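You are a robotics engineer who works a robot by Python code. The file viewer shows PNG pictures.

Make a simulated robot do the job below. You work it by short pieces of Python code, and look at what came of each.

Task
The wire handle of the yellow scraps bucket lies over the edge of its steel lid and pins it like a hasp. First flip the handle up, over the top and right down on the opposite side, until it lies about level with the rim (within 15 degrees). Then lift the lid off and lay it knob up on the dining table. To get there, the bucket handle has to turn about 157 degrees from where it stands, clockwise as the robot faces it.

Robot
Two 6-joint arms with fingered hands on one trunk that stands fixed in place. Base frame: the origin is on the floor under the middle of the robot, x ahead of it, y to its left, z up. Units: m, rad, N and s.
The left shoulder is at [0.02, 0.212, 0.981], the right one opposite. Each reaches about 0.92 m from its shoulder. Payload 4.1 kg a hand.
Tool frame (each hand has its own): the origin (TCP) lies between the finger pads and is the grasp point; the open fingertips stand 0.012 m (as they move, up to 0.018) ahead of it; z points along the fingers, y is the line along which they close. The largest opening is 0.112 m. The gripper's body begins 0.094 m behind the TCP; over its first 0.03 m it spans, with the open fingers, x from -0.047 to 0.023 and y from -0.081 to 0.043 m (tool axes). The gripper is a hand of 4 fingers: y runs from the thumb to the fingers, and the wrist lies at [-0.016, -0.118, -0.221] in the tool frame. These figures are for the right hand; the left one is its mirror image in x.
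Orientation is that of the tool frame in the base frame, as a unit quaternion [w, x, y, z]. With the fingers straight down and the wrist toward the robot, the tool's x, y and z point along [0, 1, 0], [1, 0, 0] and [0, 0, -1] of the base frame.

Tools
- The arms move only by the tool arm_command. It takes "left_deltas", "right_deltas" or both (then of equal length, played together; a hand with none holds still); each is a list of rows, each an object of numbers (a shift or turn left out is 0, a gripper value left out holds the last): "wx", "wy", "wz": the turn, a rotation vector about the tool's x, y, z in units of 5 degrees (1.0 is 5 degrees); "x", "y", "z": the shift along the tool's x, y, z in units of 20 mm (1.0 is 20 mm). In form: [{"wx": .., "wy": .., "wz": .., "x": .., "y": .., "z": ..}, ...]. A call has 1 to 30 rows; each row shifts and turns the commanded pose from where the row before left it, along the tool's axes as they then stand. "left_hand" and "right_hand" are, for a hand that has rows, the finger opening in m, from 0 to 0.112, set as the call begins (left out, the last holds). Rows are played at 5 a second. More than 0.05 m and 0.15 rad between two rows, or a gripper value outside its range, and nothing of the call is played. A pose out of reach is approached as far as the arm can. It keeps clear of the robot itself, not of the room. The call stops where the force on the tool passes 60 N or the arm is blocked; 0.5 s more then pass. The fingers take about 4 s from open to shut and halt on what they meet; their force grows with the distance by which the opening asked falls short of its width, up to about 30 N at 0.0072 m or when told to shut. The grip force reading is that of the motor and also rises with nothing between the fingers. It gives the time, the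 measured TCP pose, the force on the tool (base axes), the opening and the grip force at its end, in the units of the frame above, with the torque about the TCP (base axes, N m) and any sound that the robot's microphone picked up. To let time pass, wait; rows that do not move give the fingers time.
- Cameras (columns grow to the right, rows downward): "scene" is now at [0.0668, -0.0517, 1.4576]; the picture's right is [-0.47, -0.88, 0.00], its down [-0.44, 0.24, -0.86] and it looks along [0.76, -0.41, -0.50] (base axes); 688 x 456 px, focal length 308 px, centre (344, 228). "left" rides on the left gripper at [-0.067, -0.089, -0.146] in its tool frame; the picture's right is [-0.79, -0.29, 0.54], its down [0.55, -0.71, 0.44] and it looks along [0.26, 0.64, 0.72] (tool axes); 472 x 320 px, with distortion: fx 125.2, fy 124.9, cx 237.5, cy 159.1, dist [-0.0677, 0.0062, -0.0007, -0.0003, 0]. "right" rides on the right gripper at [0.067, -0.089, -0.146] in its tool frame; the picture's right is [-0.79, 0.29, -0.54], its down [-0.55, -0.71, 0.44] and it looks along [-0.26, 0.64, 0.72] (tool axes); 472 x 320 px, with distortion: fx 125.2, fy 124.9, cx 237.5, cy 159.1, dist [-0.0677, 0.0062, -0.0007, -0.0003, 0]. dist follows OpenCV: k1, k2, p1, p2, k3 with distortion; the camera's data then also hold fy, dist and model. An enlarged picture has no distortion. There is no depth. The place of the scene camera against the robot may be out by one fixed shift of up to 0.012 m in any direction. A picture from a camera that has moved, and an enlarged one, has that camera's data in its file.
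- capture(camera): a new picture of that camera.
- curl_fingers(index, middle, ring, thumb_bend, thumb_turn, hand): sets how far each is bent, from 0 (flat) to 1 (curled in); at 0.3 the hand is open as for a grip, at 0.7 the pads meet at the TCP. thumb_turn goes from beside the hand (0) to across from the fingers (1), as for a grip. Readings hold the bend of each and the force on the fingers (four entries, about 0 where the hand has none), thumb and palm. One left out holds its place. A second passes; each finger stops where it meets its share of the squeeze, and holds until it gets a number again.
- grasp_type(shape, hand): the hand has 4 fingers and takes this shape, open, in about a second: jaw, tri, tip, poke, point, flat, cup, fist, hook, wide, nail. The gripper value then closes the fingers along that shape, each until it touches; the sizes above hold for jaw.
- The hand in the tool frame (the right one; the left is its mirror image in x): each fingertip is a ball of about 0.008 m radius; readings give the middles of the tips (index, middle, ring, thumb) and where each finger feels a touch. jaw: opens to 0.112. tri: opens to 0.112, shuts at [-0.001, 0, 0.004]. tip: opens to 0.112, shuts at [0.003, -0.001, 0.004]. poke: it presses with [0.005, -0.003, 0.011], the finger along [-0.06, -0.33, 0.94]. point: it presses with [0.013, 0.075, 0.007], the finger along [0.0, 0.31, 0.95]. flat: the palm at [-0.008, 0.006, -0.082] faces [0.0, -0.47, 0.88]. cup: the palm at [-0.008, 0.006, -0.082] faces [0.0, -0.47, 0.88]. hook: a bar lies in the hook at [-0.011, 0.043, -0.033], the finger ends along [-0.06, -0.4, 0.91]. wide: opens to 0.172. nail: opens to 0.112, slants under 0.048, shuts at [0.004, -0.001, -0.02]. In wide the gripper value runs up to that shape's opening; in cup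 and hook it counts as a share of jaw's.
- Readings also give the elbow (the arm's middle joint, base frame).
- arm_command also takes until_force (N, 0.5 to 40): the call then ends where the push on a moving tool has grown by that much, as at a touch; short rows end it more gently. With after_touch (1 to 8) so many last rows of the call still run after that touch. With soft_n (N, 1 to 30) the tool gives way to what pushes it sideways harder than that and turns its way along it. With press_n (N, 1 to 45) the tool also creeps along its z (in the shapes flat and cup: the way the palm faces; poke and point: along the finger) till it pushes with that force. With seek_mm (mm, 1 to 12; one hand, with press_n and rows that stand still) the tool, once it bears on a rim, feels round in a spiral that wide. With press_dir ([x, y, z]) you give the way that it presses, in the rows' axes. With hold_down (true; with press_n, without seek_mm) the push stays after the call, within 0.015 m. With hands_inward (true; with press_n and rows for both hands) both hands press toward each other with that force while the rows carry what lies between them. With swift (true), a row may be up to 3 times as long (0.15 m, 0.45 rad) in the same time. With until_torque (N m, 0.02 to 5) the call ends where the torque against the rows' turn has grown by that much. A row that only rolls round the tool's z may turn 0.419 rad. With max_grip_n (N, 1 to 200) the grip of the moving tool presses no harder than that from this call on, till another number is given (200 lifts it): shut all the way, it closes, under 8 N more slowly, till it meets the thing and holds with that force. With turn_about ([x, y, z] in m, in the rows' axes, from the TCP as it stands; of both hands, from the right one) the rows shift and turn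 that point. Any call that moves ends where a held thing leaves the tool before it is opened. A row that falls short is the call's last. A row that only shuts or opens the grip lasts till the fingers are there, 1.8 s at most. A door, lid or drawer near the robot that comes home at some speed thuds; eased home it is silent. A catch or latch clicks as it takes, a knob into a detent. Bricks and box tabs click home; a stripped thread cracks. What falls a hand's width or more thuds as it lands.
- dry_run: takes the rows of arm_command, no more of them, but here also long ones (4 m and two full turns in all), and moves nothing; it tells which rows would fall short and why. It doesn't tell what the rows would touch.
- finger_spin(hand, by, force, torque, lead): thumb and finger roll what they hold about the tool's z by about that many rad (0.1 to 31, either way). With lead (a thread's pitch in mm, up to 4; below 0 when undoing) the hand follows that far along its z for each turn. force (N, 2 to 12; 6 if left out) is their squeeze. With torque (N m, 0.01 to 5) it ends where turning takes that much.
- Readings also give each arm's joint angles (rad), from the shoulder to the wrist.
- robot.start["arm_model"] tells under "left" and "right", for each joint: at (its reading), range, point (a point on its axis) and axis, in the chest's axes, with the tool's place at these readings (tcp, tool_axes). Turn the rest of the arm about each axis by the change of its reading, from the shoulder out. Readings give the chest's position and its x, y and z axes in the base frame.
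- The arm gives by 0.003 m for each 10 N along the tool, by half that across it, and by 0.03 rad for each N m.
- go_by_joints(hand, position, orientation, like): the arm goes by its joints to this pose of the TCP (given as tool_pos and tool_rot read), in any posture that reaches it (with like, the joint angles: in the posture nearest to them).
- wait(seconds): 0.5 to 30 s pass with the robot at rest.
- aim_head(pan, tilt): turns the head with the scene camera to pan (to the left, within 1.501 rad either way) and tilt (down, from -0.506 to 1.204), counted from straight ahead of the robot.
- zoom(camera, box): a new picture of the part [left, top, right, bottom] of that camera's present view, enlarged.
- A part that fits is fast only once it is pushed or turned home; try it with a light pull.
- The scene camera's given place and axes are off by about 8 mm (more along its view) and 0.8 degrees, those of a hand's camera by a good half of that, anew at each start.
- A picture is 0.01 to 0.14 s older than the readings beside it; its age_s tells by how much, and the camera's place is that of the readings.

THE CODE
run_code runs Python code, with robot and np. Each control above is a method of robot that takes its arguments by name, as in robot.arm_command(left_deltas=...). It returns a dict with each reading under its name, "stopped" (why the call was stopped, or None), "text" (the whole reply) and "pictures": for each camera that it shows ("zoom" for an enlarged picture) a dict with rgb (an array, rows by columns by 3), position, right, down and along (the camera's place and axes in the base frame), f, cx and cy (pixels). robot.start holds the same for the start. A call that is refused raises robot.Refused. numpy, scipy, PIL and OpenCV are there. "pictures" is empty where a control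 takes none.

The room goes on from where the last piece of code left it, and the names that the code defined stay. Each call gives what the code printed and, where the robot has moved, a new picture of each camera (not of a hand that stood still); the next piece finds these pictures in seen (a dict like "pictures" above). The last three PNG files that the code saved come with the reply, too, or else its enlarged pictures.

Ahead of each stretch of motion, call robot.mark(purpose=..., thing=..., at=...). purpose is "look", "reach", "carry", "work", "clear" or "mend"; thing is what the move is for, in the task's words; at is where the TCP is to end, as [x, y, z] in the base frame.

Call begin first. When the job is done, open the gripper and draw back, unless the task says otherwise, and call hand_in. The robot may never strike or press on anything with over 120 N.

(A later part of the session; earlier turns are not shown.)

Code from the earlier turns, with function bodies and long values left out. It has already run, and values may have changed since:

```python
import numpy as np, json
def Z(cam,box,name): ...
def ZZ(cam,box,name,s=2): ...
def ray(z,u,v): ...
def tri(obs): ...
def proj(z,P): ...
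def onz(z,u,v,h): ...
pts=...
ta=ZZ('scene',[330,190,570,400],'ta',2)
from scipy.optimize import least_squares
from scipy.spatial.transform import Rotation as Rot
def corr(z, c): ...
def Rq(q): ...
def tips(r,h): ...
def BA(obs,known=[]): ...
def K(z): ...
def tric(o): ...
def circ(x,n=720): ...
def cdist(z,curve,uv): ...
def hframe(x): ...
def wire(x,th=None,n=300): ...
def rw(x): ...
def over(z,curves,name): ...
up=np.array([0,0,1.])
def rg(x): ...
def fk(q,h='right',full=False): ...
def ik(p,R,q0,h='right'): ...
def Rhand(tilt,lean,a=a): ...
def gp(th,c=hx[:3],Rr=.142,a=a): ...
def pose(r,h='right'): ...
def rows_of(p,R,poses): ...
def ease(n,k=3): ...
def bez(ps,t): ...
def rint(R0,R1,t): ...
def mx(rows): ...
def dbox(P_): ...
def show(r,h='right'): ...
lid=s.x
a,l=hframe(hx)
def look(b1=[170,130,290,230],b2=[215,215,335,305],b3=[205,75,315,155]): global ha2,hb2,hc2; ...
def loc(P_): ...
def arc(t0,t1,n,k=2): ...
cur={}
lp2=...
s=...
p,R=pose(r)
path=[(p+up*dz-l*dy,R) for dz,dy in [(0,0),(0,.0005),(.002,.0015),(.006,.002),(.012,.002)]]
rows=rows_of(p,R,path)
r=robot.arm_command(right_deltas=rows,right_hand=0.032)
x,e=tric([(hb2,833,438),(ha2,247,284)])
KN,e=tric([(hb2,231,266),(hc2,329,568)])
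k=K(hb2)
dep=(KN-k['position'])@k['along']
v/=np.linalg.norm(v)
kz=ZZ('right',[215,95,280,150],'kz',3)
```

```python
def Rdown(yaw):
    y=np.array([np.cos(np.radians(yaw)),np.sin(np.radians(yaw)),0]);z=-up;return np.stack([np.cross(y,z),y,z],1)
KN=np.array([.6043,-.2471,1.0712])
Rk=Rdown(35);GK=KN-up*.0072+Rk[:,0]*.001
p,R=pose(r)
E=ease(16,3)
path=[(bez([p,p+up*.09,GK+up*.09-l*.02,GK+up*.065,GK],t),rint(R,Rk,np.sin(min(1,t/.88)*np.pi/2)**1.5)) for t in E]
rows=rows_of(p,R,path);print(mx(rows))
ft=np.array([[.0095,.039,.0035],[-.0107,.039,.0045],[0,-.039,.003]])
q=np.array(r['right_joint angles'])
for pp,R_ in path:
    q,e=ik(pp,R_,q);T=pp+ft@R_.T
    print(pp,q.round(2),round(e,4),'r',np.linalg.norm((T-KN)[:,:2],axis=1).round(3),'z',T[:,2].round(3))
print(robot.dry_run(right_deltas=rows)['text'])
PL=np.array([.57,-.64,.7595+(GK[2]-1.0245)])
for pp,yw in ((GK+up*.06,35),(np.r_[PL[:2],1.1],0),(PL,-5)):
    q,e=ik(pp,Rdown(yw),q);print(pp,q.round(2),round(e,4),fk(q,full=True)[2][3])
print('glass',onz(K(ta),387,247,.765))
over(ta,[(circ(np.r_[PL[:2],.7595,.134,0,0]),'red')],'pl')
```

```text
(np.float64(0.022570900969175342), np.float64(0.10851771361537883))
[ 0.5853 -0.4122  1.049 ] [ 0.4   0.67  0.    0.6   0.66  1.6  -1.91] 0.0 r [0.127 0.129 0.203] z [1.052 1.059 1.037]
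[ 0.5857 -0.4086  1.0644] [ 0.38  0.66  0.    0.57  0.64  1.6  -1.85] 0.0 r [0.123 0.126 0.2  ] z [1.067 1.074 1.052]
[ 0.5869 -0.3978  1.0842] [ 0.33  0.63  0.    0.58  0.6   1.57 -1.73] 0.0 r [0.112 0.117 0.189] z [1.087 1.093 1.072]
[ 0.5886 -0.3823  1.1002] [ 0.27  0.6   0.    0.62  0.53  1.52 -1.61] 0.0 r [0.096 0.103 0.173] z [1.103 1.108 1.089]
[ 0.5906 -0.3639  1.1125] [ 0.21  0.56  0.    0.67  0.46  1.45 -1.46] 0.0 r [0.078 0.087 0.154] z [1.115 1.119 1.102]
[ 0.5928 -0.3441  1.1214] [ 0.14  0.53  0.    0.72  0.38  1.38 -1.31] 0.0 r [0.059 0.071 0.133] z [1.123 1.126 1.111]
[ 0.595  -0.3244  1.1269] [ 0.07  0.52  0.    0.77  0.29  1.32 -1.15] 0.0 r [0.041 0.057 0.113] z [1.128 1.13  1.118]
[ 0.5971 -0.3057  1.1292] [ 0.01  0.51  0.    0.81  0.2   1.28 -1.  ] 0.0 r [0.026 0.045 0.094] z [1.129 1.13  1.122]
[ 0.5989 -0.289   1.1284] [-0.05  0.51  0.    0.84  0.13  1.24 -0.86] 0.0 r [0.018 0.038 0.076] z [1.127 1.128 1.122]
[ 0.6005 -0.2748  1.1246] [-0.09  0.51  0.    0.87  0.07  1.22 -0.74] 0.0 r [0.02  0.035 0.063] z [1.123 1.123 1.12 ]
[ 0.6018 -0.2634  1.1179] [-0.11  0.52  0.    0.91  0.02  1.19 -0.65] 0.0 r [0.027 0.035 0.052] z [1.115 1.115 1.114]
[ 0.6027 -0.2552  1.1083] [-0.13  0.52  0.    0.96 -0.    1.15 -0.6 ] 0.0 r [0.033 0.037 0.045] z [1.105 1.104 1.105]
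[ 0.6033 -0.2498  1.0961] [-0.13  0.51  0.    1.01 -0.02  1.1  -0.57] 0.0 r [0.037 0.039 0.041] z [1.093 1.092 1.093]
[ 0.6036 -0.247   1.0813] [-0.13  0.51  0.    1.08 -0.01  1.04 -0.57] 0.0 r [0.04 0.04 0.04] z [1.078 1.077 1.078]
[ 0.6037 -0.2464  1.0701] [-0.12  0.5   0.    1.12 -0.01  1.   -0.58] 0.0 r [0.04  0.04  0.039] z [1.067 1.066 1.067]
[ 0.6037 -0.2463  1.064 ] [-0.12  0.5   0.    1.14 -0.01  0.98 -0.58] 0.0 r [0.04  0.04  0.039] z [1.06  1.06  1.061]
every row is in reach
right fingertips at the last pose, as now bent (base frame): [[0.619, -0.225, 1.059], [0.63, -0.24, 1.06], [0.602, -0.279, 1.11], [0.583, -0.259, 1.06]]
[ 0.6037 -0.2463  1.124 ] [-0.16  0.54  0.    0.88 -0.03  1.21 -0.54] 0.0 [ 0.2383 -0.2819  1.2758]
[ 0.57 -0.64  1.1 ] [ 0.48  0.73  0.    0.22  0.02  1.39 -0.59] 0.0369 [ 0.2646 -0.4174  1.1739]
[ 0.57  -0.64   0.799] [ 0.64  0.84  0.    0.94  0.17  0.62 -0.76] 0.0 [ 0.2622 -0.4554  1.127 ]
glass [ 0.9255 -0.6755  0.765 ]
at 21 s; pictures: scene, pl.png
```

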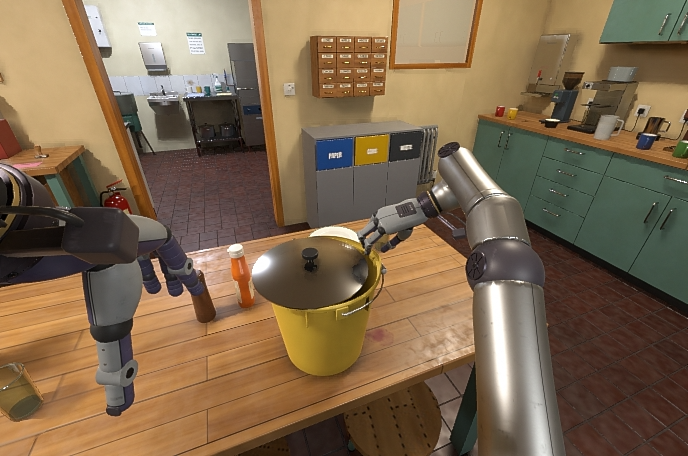

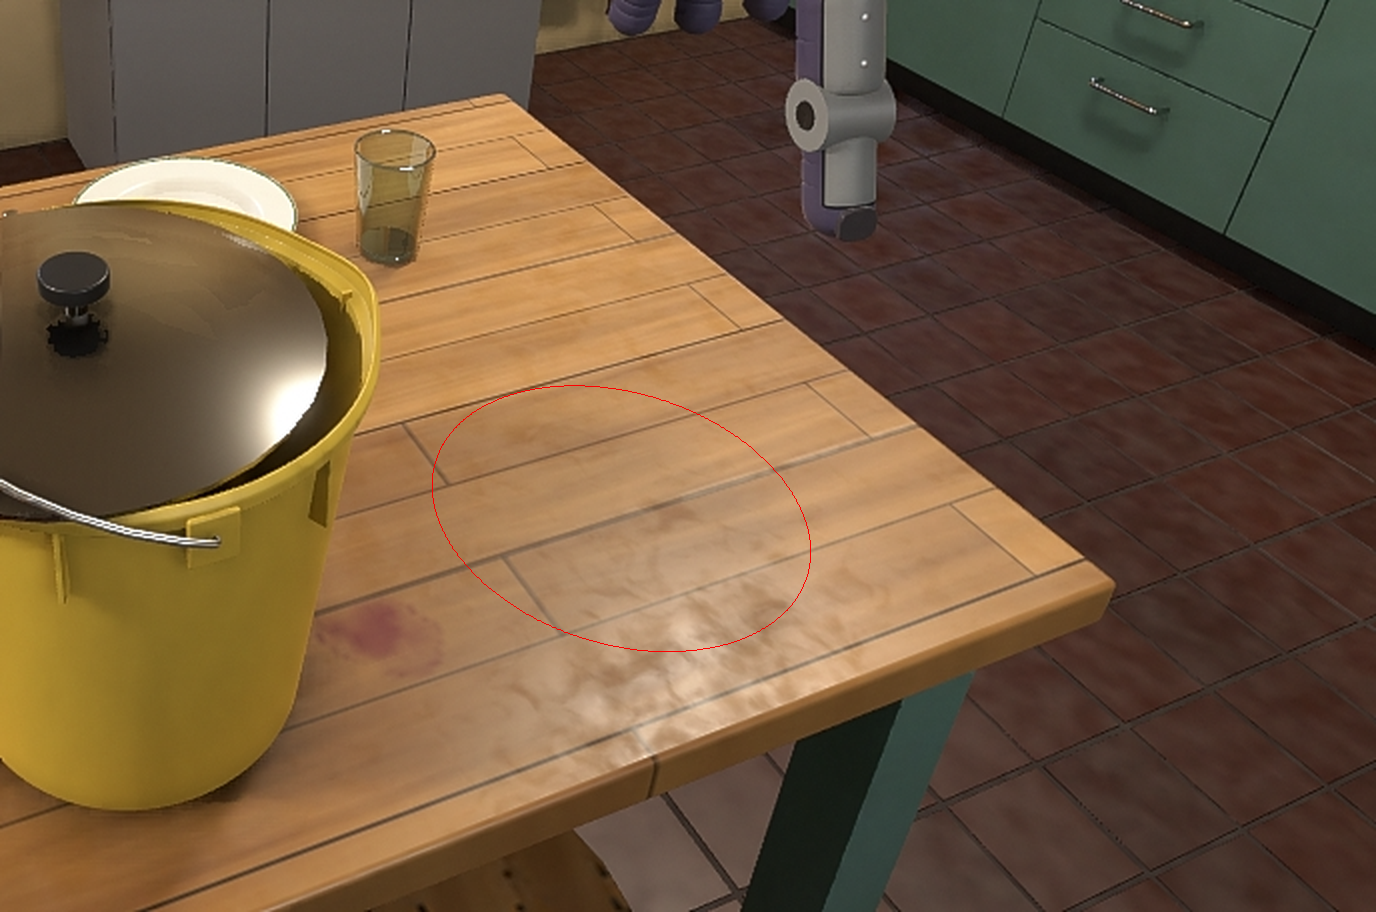

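```python
robot.mark(purpose='reach',thing='steel lid',at=[float(v) for v in GK])
r=robot.arm_command(right_deltas=rows,right_hand=0.062);show(r);print(tips(r,'right'))
look(b2=[265,215,365,290],b3=[225,75,305,135])
```

```text
t 25.0 stopped None
  right_tool_pos [0.6044, -0.246, 1.0637]
  right_tool_rot [0.002, 0.462, 0.887, 0.001]
  right_force [-0.8, 0.6, 0.3]
  right_torque [0.0, -0.02, 0.0]
  right_grip_width 0.0604
  right_gripper_force 0.0
  right_shape tri
  right_bend [0.48, 0.48, 0.94, 0.49, 1.0]
  right_finger forces [0.0, 0.1, 0.0, 0.0, 0.0, 0.0]
  right_fingertips [[0.0102, 0.038, 0.0033], [-0.0111, 0.039, 0.0043], [-0.027, -0.0215, -0.0459], [-0.0004, -0.0398, 0.0038]]
  right_joint angles [-0.119, 0.496, 0.0, 1.157, -0.01, 0.965, -0.585]
  right_elbow [0.2301, -0.2921, 1.2805]
  right joints allow a turn about the tool's z of [2.269, -0.524]
[[ 0.6297 -0.2159  1.0605]
 [ 0.6427 -0.2327  1.0596]
 [ 0.6021 -0.2804  1.1096]
 [ 0.572  -0.2691  1.0598]]
at 25 s; pictures: scene, right, ha2.png, hb2.png, hc2.png
```

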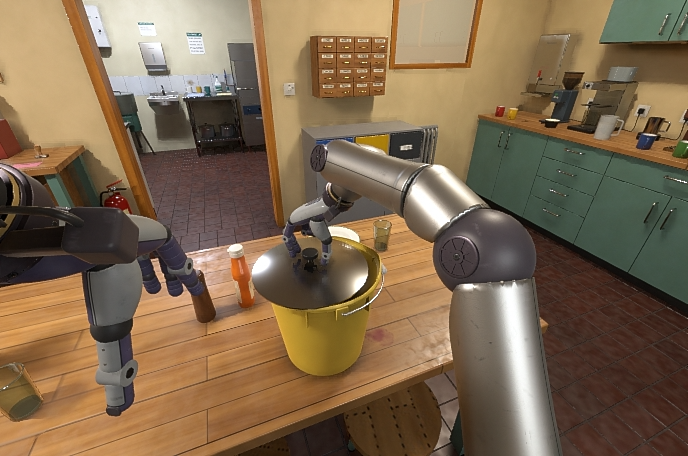

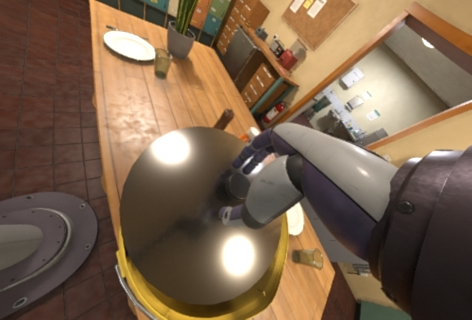

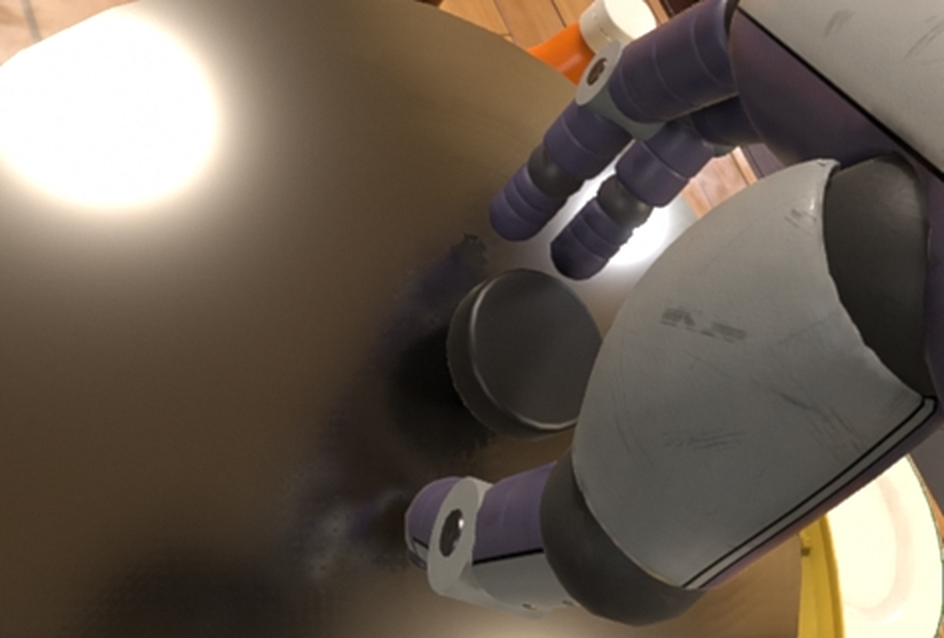

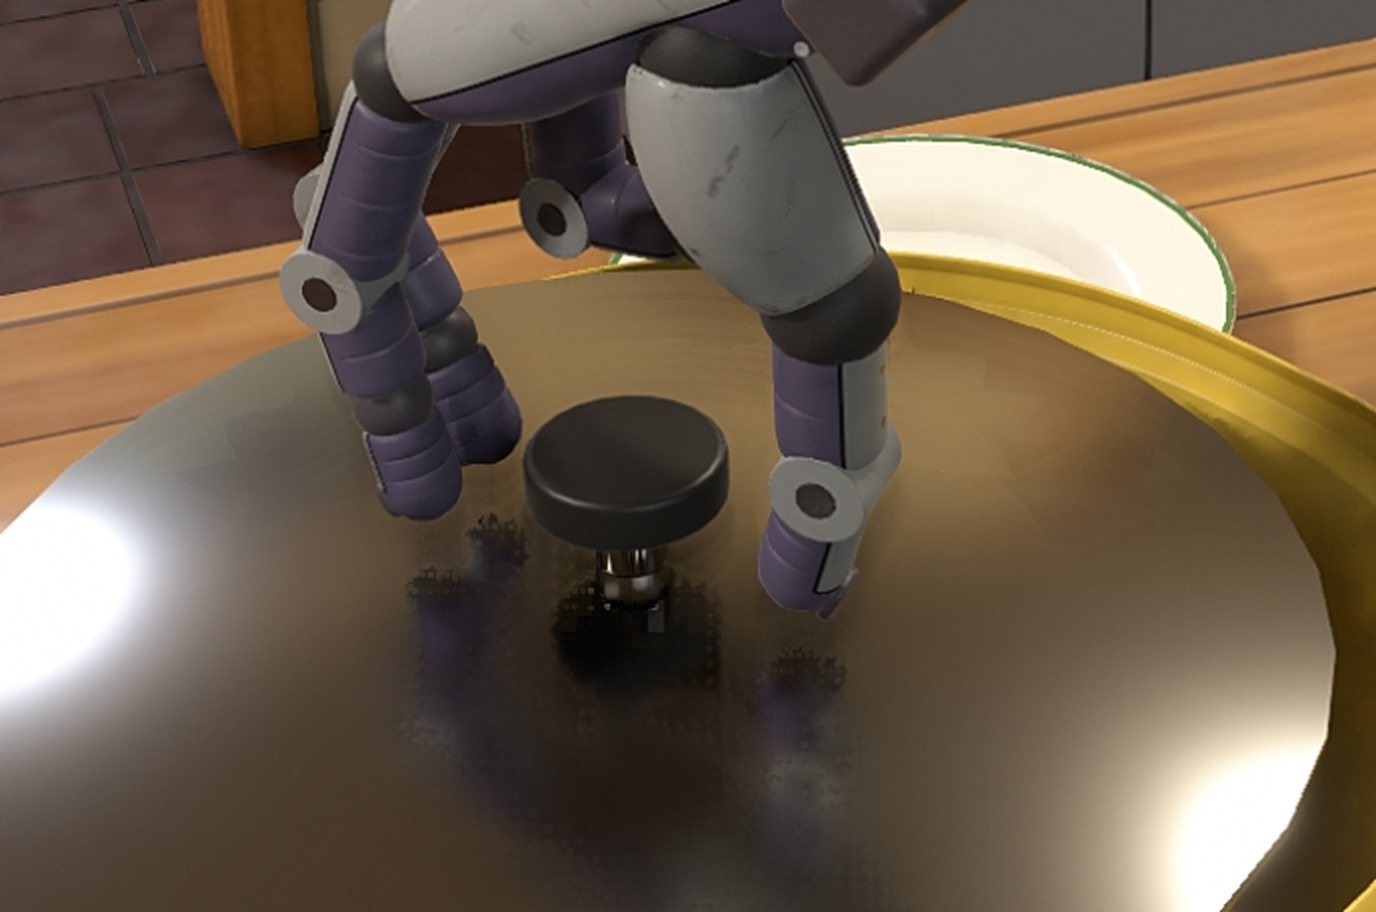

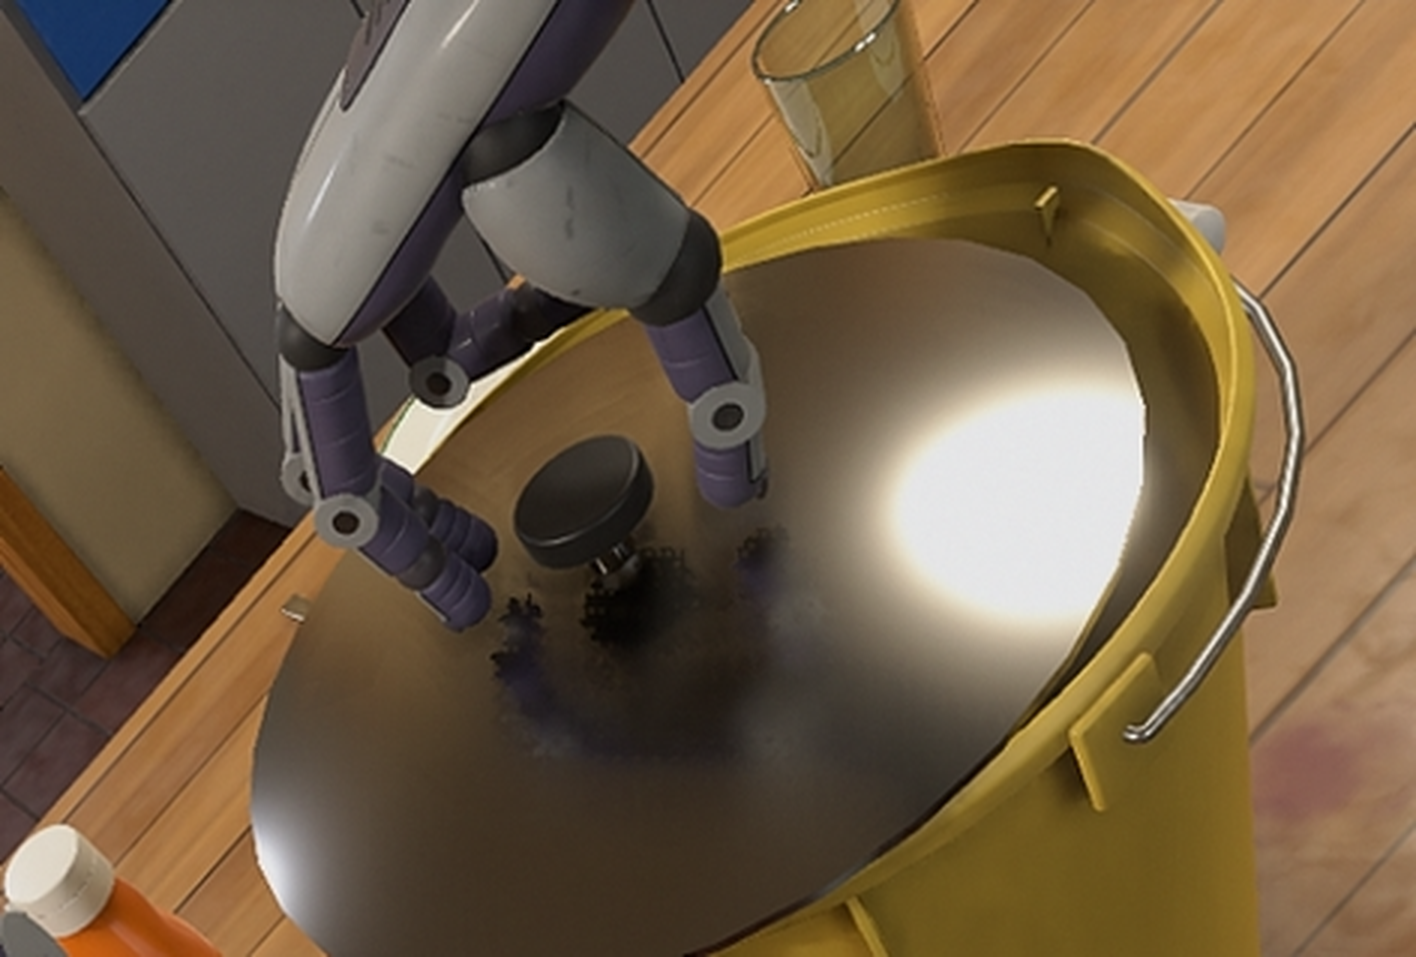

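```python
r=robot.arm_command(right_deltas=[{}],right_hand=0.0,max_grip_n=16);show(r)
look(b2=[265,215,365,290],b3=[225,75,305,135])
```

```text
t 27.9 stopped None
  left_mean force [0.0, -0.06, -0.06]
  right_tool_pos [0.6046, -0.2462, 1.0637]
  right_tool_rot [0.002, 0.462, 0.887, 0.001]
  right_force [-0.7, 0.2, 0.9]
  right_mean force [-0.02, 0.06, 0.18]
  right_torque [0.0, 0.02, -0.04]
  right_grip_width 0.0273
  right_gripper_force 15.3
  right_shape tri
  right_bend [0.62, 0.62, 1.0, 0.6, 1.0]
  right_finger forces [7.8, 9.3, 0.1, 0.0, 13.7, 0.1]
  right_fingertips [[0.0078, 0.0206, 0.0045], [-0.0108, 0.0198, 0.0047], [-0.0267, -0.0235, -0.0616], [0.0, -0.0224, 0.0027]]
  right_touch [[0.0068, 0.018, -0.0028], [-0.0084, 0.0191, 0.0007], None, [0.0001, -0.0166, -0.002]]
  right_joint angles [-0.119, 0.496, 0.0, 1.155, -0.009, 0.967, -0.585]
  right_elbow [0.2251, -0.2974, 1.2779]
  right joints allow a turn about the tool's z of [2.269, -0.524]
at 28 s; pictures: scene, right, ha2.png, hb2.png, hc2.png
```

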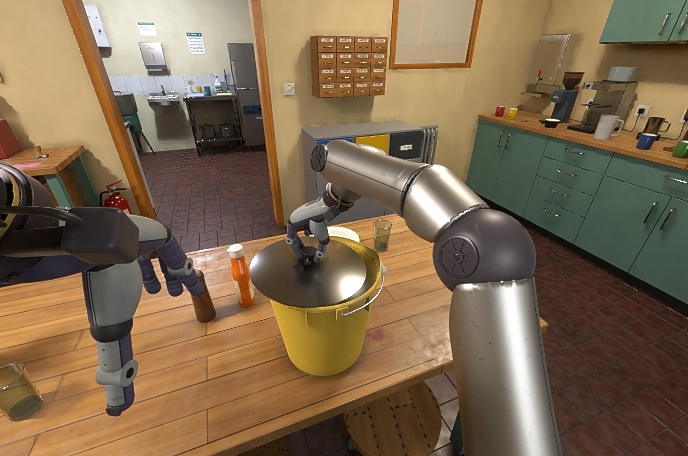

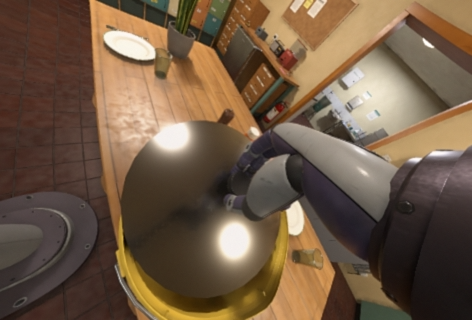

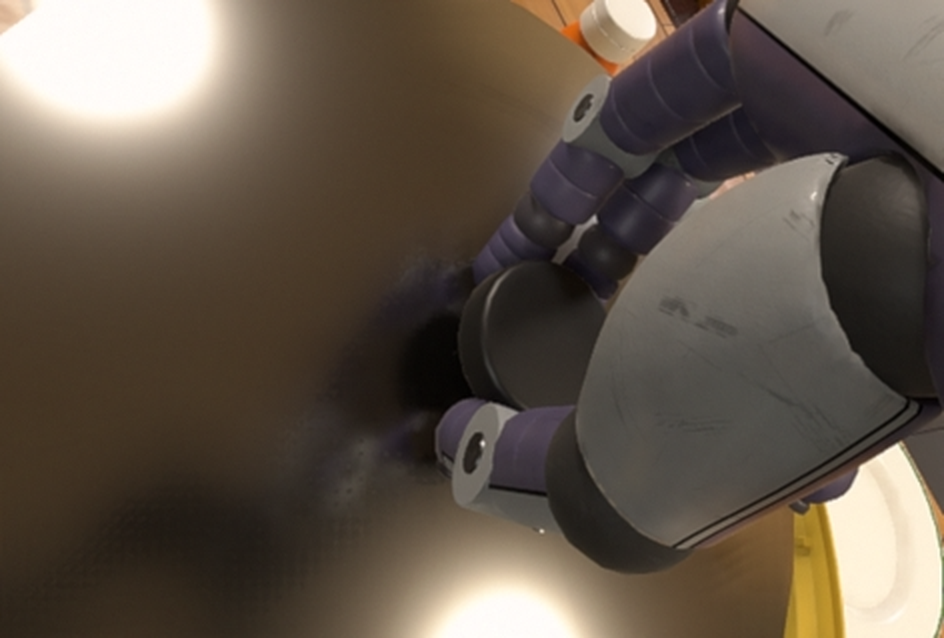

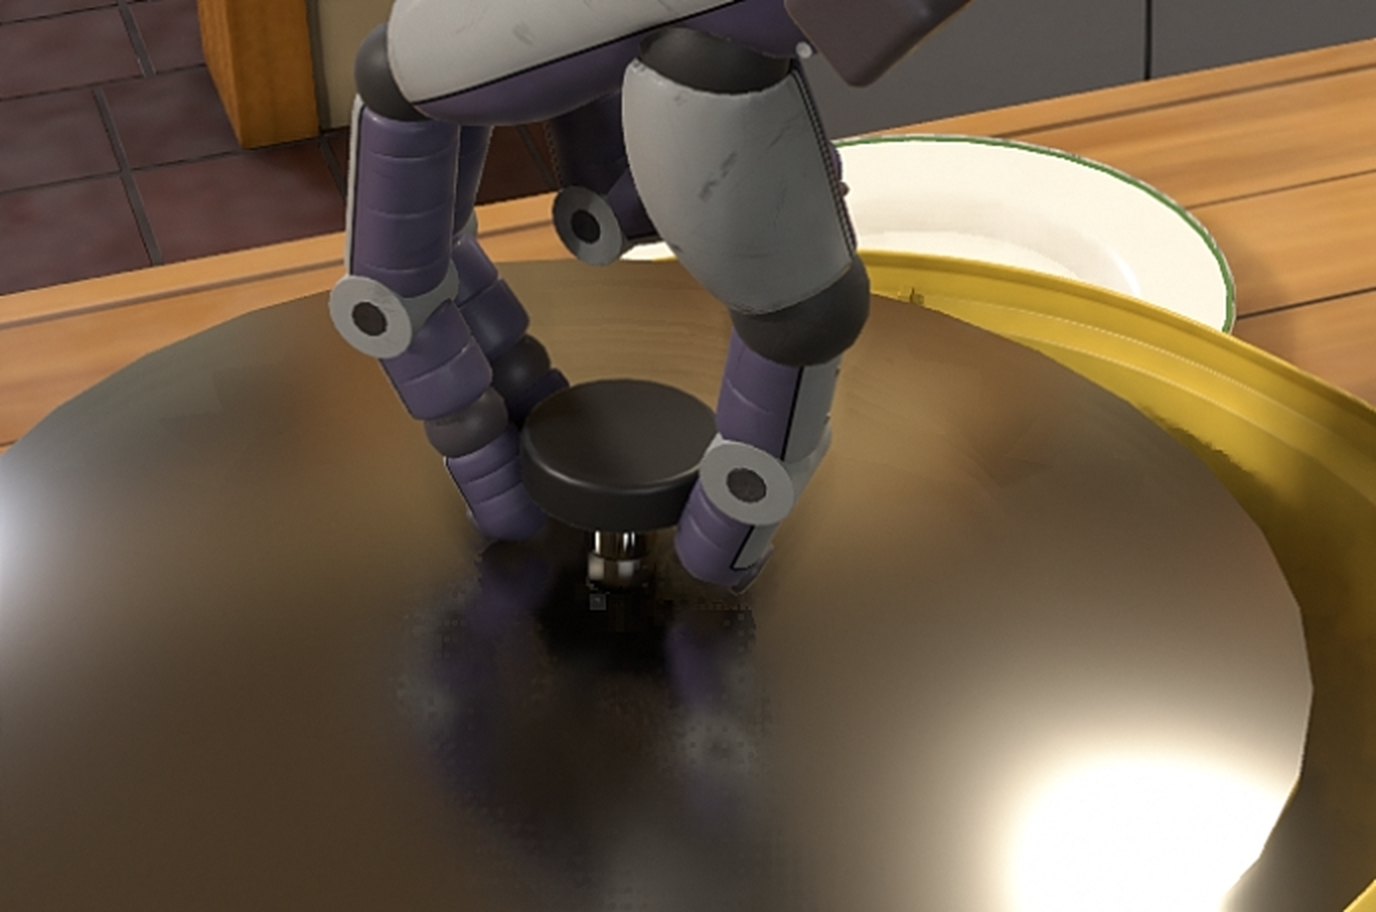

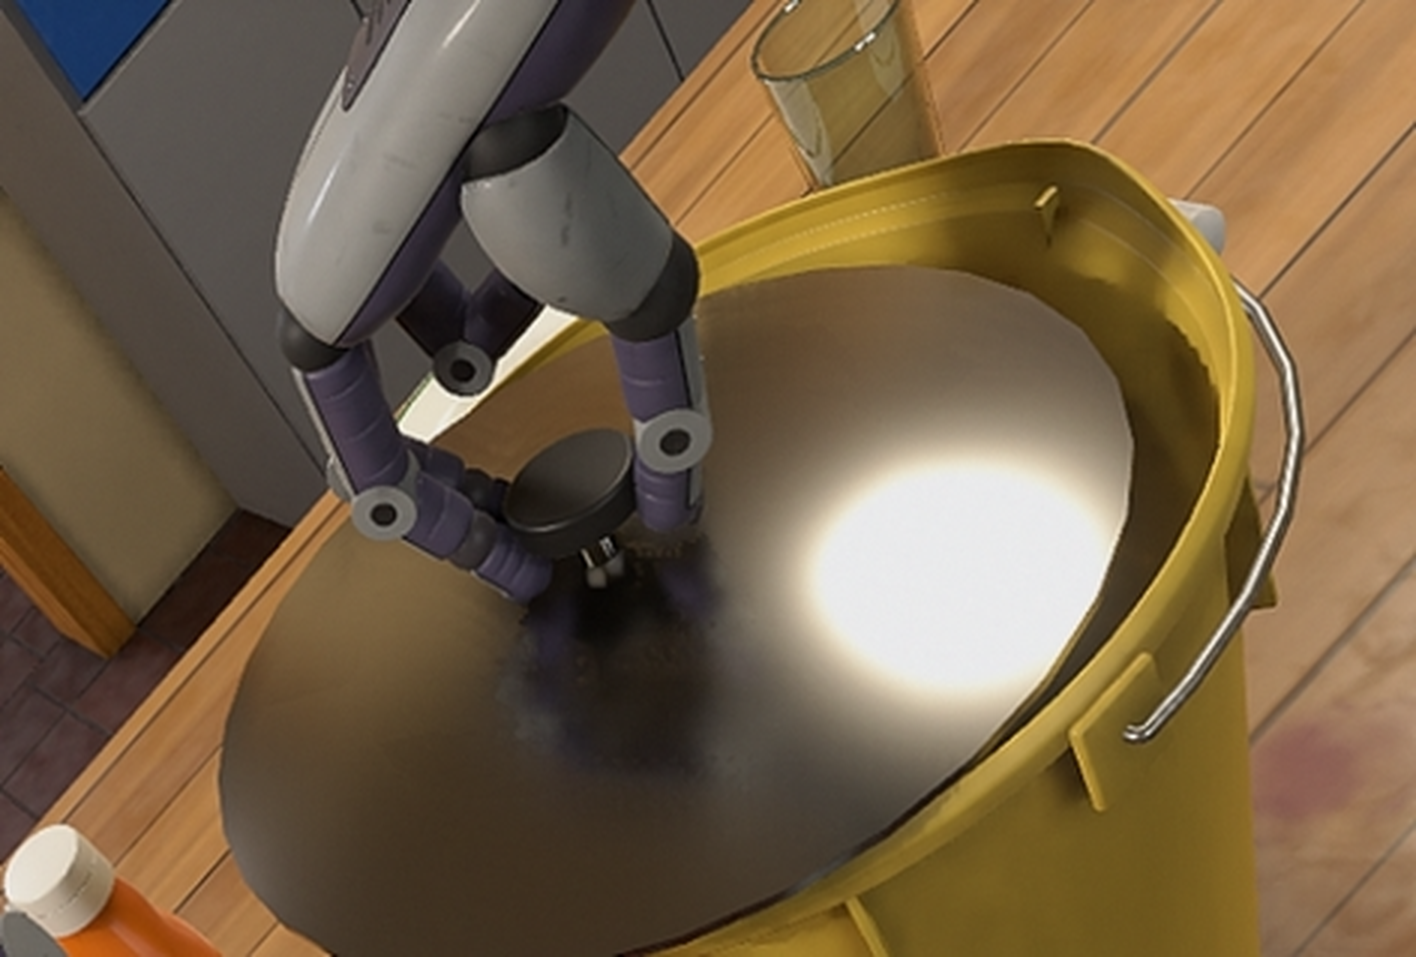

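```python
robot.mark(purpose='carry',thing='steel lid',at=[float(v) for v in PL])
p,R=pose(r)
rows=rows_of(p,R,[(p+up*.06*t,R) for t in ease(7,3)])
r=robot.arm_command(right_deltas=rows);show(r)
look(b1=[90,110,310,315],b2=[240,205,395,325],b3=[215,70,315,145])
```

```text
t 30.4 stopped None
  right_tool_pos [0.6023, -0.2447, 1.1237]
  right_tool_rot [0.002, 0.462, 0.887, 0.001]
  right_force [-0.2, -0.4, -3.9]
  right_torque [0.0, 0.06, 0.04]
  right_grip_width 0.0273
  right_gripper_force 15.6
  right_shape tri
  right_bend [0.62, 0.62, 1.0, 0.6, 1.0]
  right_finger forces [8.2, 9.7, 0.0, 0.0, 14.1, 0.0]
  right_fingertips [[0.0078, 0.0206, 0.0045], [-0.0108, 0.0198, 0.0047], [-0.0281, -0.0241, -0.0633], [0.0, -0.0224, 0.0027]]
  right_touch [[0.0075, 0.0184, -0.0034], [-0.0088, 0.0192, 0.0009], None, [0.0004, -0.0177, -0.0024]]
  right_joint angles [-0.161, 0.525, 0.0, 0.901, -0.031, 1.192, -0.541]
  right_elbow [0.235, -0.2818, 1.2778]
  right joints allow a turn about the tool's z of [2.094, -0.349]
at 30 s; pictures: scene, right, ha2.png, hb2.png, hc2.png
```

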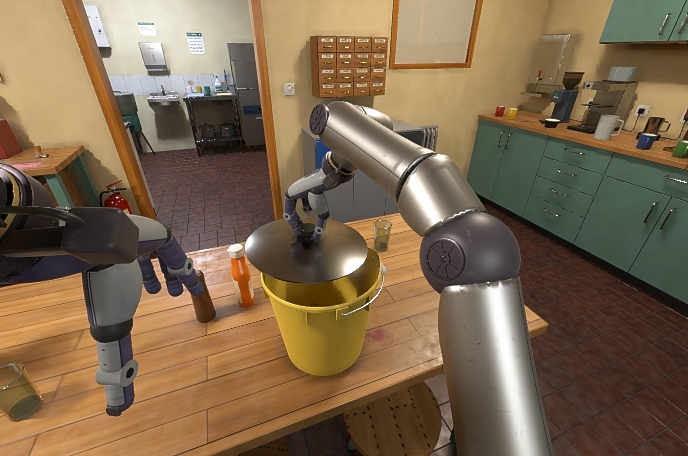

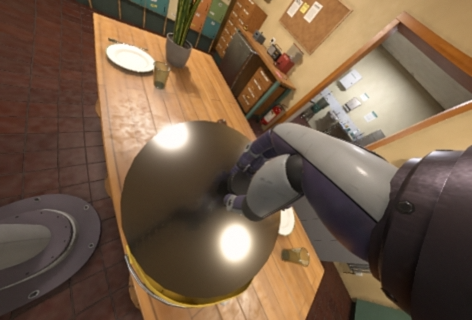

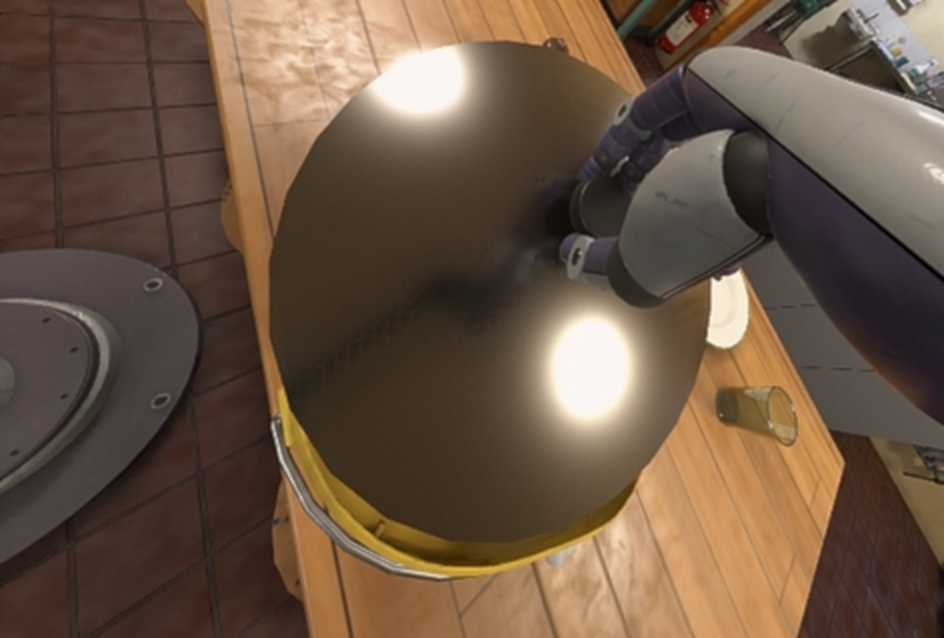

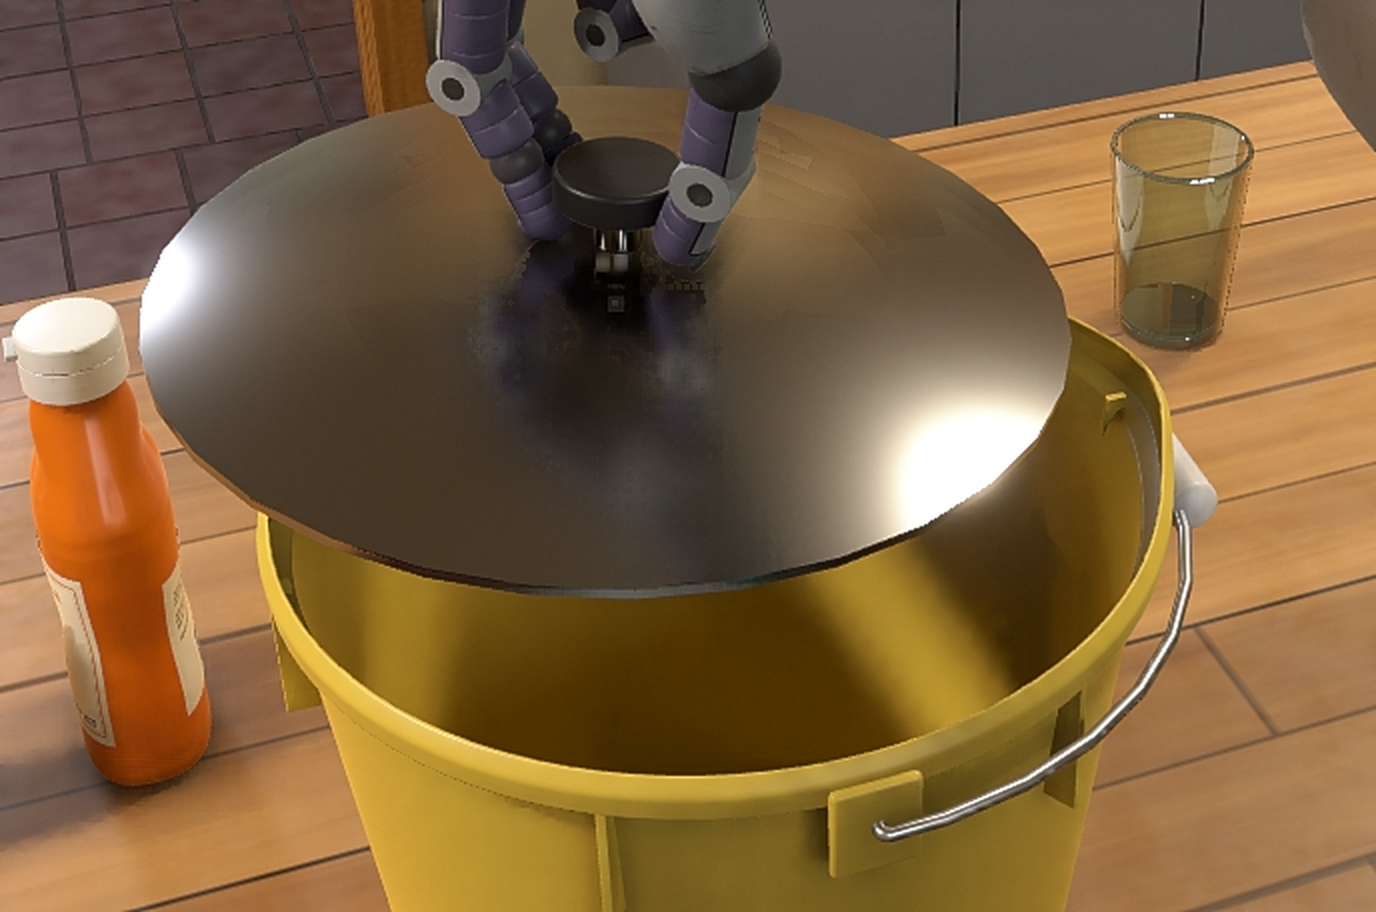

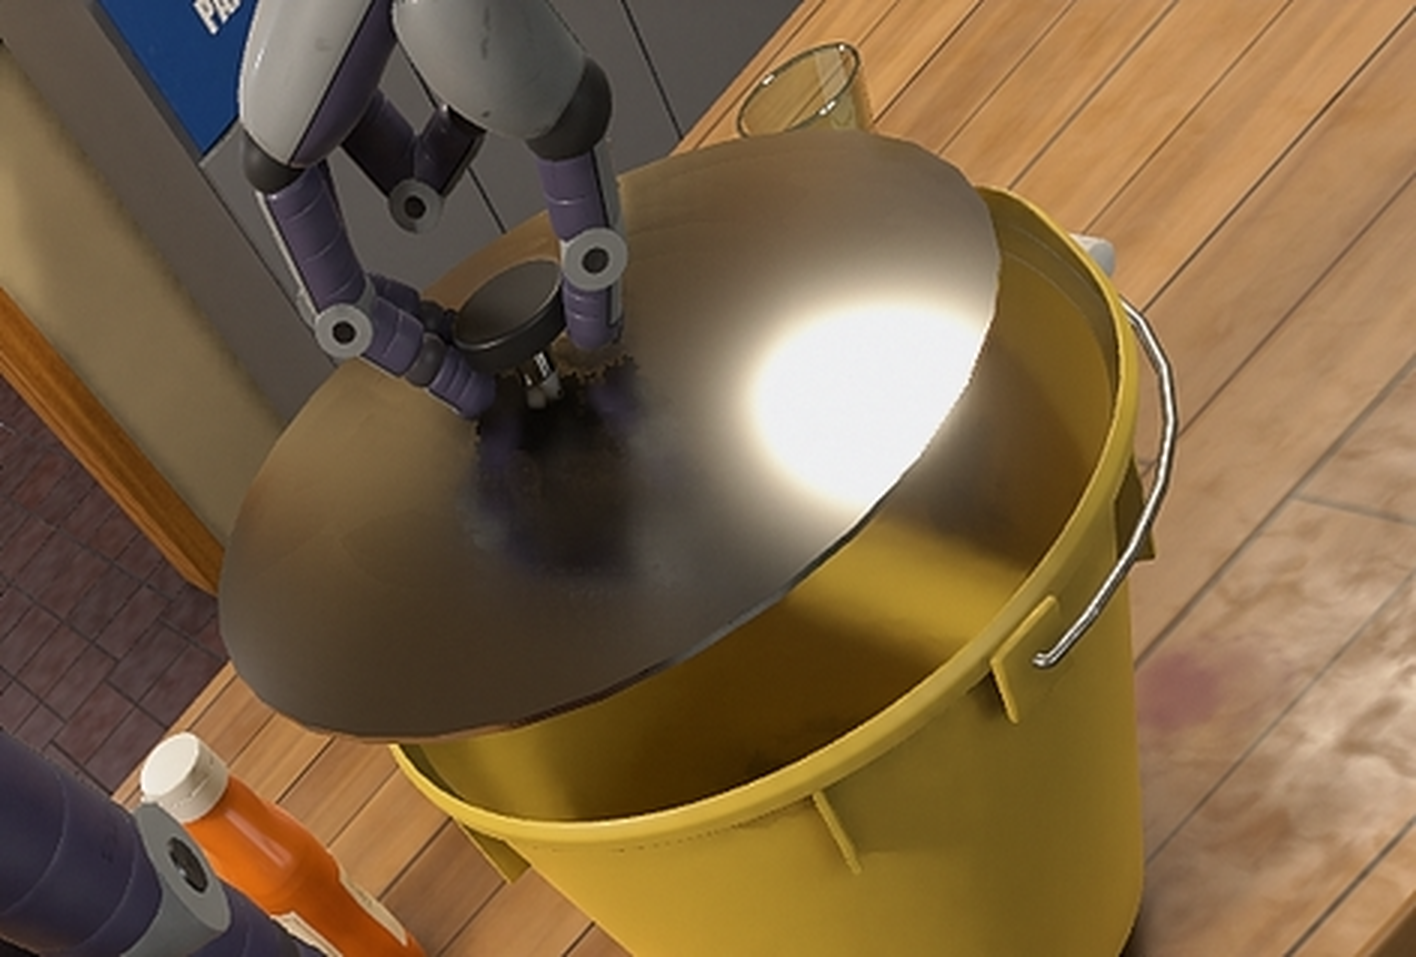

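```python
lp3=[(hb2,[(140,315),(162,252),(215,195),(300,143),(390,111),(600,87),(800,110),(900,146),(1000,205),(1050,268),(1071,335),(1062,388),(1000,472),(900,535),(750,580),(600,593),(450,574),(300,524),(200,455),(152,388)]),
(hc2,[(219,600),(235,525),(280,440),(335,372),(470,258),(530,220),(660,162),(760,136),(850,129),(920,146),(975,187),(998,250),(990,335),(925,450),(830,550),(700,645),(550,712),(400,738),(290,715),(238,675)]),
(ha2,[(270,300),(284,205),(330,122),(380,76),(480,41),(560,53),(610,78),(705,345),(680,410),(635,480),(575,525),(505,544),(430,536),(360,496),(305,435),(278,370)])]
s=least_squares(lambda x:np.concatenate([cdist(z,circ(x),uv) for z,uv in lp3]),[.605,-.243,1.09,.1337,0.05,0],x_scale=.01);L=s.x
print(L[:4],np.degrees(L[4:]),np.std(s.fun))
p,R=pose(r)
nl=R.T@Rot.from_rotvec([L[4],L[5],0]).apply(up);cl=R.T@(L[:3]-p);print('in tool',nl,cl)
def Rlev(yaw):
    R_=Rdown(yaw);n=R_@nl;ax=np.cross(n,up);return Rot.from_rotvec(ax/np.linalg.norm(ax)*np.arccos(n@up)).as_matrix()@R_
Rp=Rlev(-15);LC=np.array([.56,-.635,.7595+.003])
PL=LC-Rp@cl;print('PL',PL)
from scipy.interpolate import BSpline
ctrl=np.array([p,[.585,-.33,1.128],[.535,-.47,1.128],[.505,-.585,1.115],[.505,-.63,1.03],[PL[0]-.01,PL[1],.92],[PL[0],PL[1],.87],PL+up*.02])
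n=len(ctrl);sp=BSpline(np.r_[[0]*3,np.linspace(0,1,n-2),[1]*3],ctrl,3)
u=np.linspace(0,1,600);cs=np.r_[0,np.cumsum(np.linalg.norm(np.diff(sp(u),axis=0),axis=1))];print('len',cs[-1])
path=[(sp(np.interp(t*cs[-1],cs,u)),rint(R,Rp,np.sin(min(1,t/.6)*np.pi/2))) for t in ease(27,4)]
rows=rows_of(p,R,path);print(mx(rows))
BC=np.array([.601,-.274]);q=np.array(r['right_joint angles'])
tt=np.linspace(0,2*np.pi,90);rimc=np.stack([BC[0]+.157*np.cos(tt),BC[1]+.157*np.sin(tt)],1)
for pp,R_ in path:
    q,e=ik(pp,R_,q);c=pp+R_@cl
    dh=max(0,np.linalg.norm(c[:2]-BC)-.157-.134);dv=max(0,c[2]-.003-.134*np.linalg.norm(np.cross(R_@nl,up))-1.025)
    print(pp,q.round(2),round(e,4),'clear',round(np.hypot(dh,dv),3))
print(robot.dry_run(right_deltas=rows)['text'])
```

```text
[ 0.6059 -0.2451  1.0928  0.1331] [ 4.1623 -1.3102] 1.420757315250848
in tool [-0.049  -0.0567 -0.9972] [-0.0023  0.0027  0.0309]
PL [ 0.5601 -0.6311  0.7934]
len 0.6594696570386789
(np.float64(0.027478040592814924), np.float64(0.09318982586398514))
[ 0.6009 -0.2514  1.124 ] [-0.15  0.52  0.    0.92 -0.04  1.18 -0.52] 0.0 clear 0.055
[ 0.598  -0.2648  1.1246] [-0.14  0.49  0.    0.95 -0.07  1.16 -0.49] 0.0 clear 0.056
[ 0.5934 -0.2849  1.1255] [-0.12  0.47  0.    0.98 -0.1   1.14 -0.44] 0.0 clear 0.058
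[ 0.5866 -0.3115  1.1263] [-0.09  0.43  0.    1.03 -0.15  1.11 -0.37] 0.0 clear 0.06
[ 0.5793 -0.338   1.1269] [-0.06  0.4   0.    1.06 -0.19  1.09 -0.3 ] 0.0 clear 0.061
[ 0.5715 -0.3643  1.1272] [-0.03  0.37  0.    1.09 -0.23  1.07 -0.24] 0.0 clear 0.063
[ 0.5633 -0.3906  1.1272] [ 0.01  0.35  0.    1.11 -0.27  1.06 -0.19] 0.0 clear 0.064
[ 0.5548 -0.4167  1.1269] [ 0.05  0.34  0.    1.12 -0.3   1.06 -0.15] 0.0 clear 0.064
[ 0.5462 -0.4428  1.1262] [ 0.09  0.33  0.    1.12 -0.32  1.06 -0.12] 0.0 clear 0.064
[ 0.5378 -0.4689  1.1252] [ 0.13  0.32  0.    1.11 -0.33  1.06 -0.1 ] 0.0 clear 0.064
[ 0.5298 -0.4951  1.1234] [ 0.18  0.32  0.    1.09 -0.33  1.07 -0.1 ] 0.0 clear 0.063
[ 0.5223 -0.5214  1.1202] [ 0.23  0.33  0.    1.05 -0.32  1.07 -0.11] 0.0 clear 0.06
[ 0.5156 -0.5474  1.1143] [ 0.28  0.35  0.    1.01 -0.31  1.08 -0.14] 0.0 clear 0.055
[ 0.5102 -0.5721  1.1038] [ 0.34  0.37  0.    0.98 -0.28  1.07 -0.17] 0.0 clear 0.051
[ 0.507  -0.5931  1.0866] [ 0.39  0.39  0.    0.98 -0.26  1.04 -0.21] 0.0 clear 0.053
[ 0.5068 -0.6088  1.0641] [ 0.44  0.41  0.    0.99 -0.23  0.99 -0.24] 0.0 clear 0.061
[ 0.5099 -0.6191  1.0389] [ 0.47  0.44  0.    1.02 -0.21  0.93 -0.27] 0.0 clear 0.07
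[ 0.5158 -0.6253  1.0128] [ 0.49  0.47  0.    1.05 -0.2   0.87 -0.28] 0.0 clear 0.074
[ 0.5239 -0.6287  0.9868] [ 0.5   0.5   0.    1.08 -0.2   0.81 -0.28] 0.0 clear 0.076
[ 0.5329 -0.6303  0.9609] [ 0.51  0.54  0.    1.1  -0.2   0.76 -0.28] 0.0 clear 0.076
[ 0.5421 -0.6308  0.935 ] [ 0.52  0.58  0.    1.11 -0.21  0.7  -0.27] 0.0 clear 0.075
[ 0.5502 -0.631   0.9087] [ 0.53  0.62  0.    1.12 -0.22  0.65 -0.26] 0.0 clear 0.073
[ 0.556  -0.6311  0.8819] [ 0.54  0.66  0.    1.14 -0.22  0.59 -0.26] 0.0 clear 0.073
[ 0.5589 -0.6311  0.8546] [ 0.55  0.69  0.    1.17 -0.23  0.53 -0.26] 0.0 clear 0.072
[ 0.5599 -0.6311  0.834 ] [ 0.56  0.72  0.    1.19 -0.23  0.48 -0.25] 0.0 clear 0.072
[ 0.5601 -0.6311  0.8203] [ 0.57  0.74  0.    1.2  -0.24  0.45 -0.25] 0.0 clear 0.072
[ 0.5601 -0.6311  0.8134] [ 0.57  0.74  0.    1.2  -0.24  0.44 -0.25] 0.0 clear 0.072
every row is in reach
right fingertips at the last pose, as now bent (base frame): [[0.583, -0.63, 0.809], [0.578, -0.648, 0.809], [0.536, -0.651, 0.88], [0.54, -0.627, 0.812]]
at 30 s; pictures: scene
```

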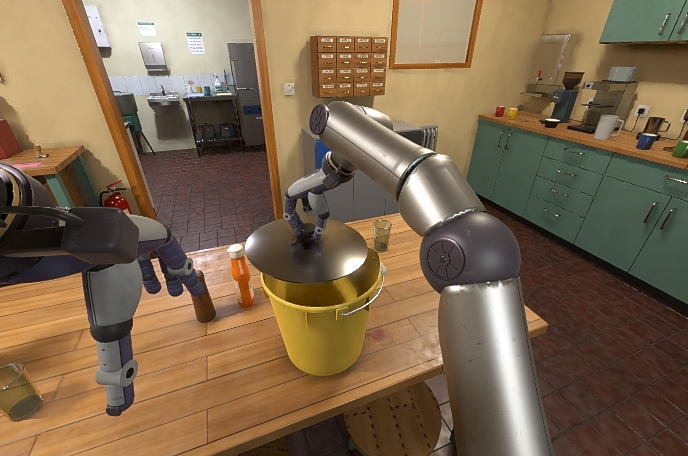

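```python
robot.mark(purpose='carry',thing='steel lid',at=[float(v) for v in PL])
r=robot.arm_command(right_deltas=rows);show(r)
look(b1=[60,80,340,320],b2=[340,230,560,400],b3=[270,55,390,150])
```

```text
t 36.2 stopped None
  right_tool_pos [0.5616, -0.6343, 0.8147]
  right_tool_rot [-0.008, 0.792, 0.609, -0.039]
  right_force [1.0, -0.5, -4.0]
  right_torque [0.0, 0.04, 0.04]
  right_grip_width 0.0259
  right_gripper_force 16.2
  right_shape tri
  right_bend [0.62, 0.62, 1.0, 0.6, 1.0]
  right_finger forces [7.7, 10.4, 0.1, 0.0, 13.8, 0.0]
  right_fingertips [[0.0078, 0.0206, 0.0045], [-0.0103, 0.0189, 0.004], [-0.0281, -0.0241, -0.0633], [0.0, -0.0224, 0.0027]]
  right_touch [[0.0073, 0.0184, -0.0028], [-0.0093, 0.0185, 0.0005], None, [-0.0002, -0.0173, -0.0012]]
  right_joint angles [0.571, 0.749, 0.0, 1.185, -0.232, 0.454, -0.262]
  right_elbow [0.2567, -0.4383, 1.1628]
  right joints allow a turn about the tool's z of [0.0, -0.524]
at 36 s; pictures: scene, right, ha2.png, hb2.png, hc2.png
```

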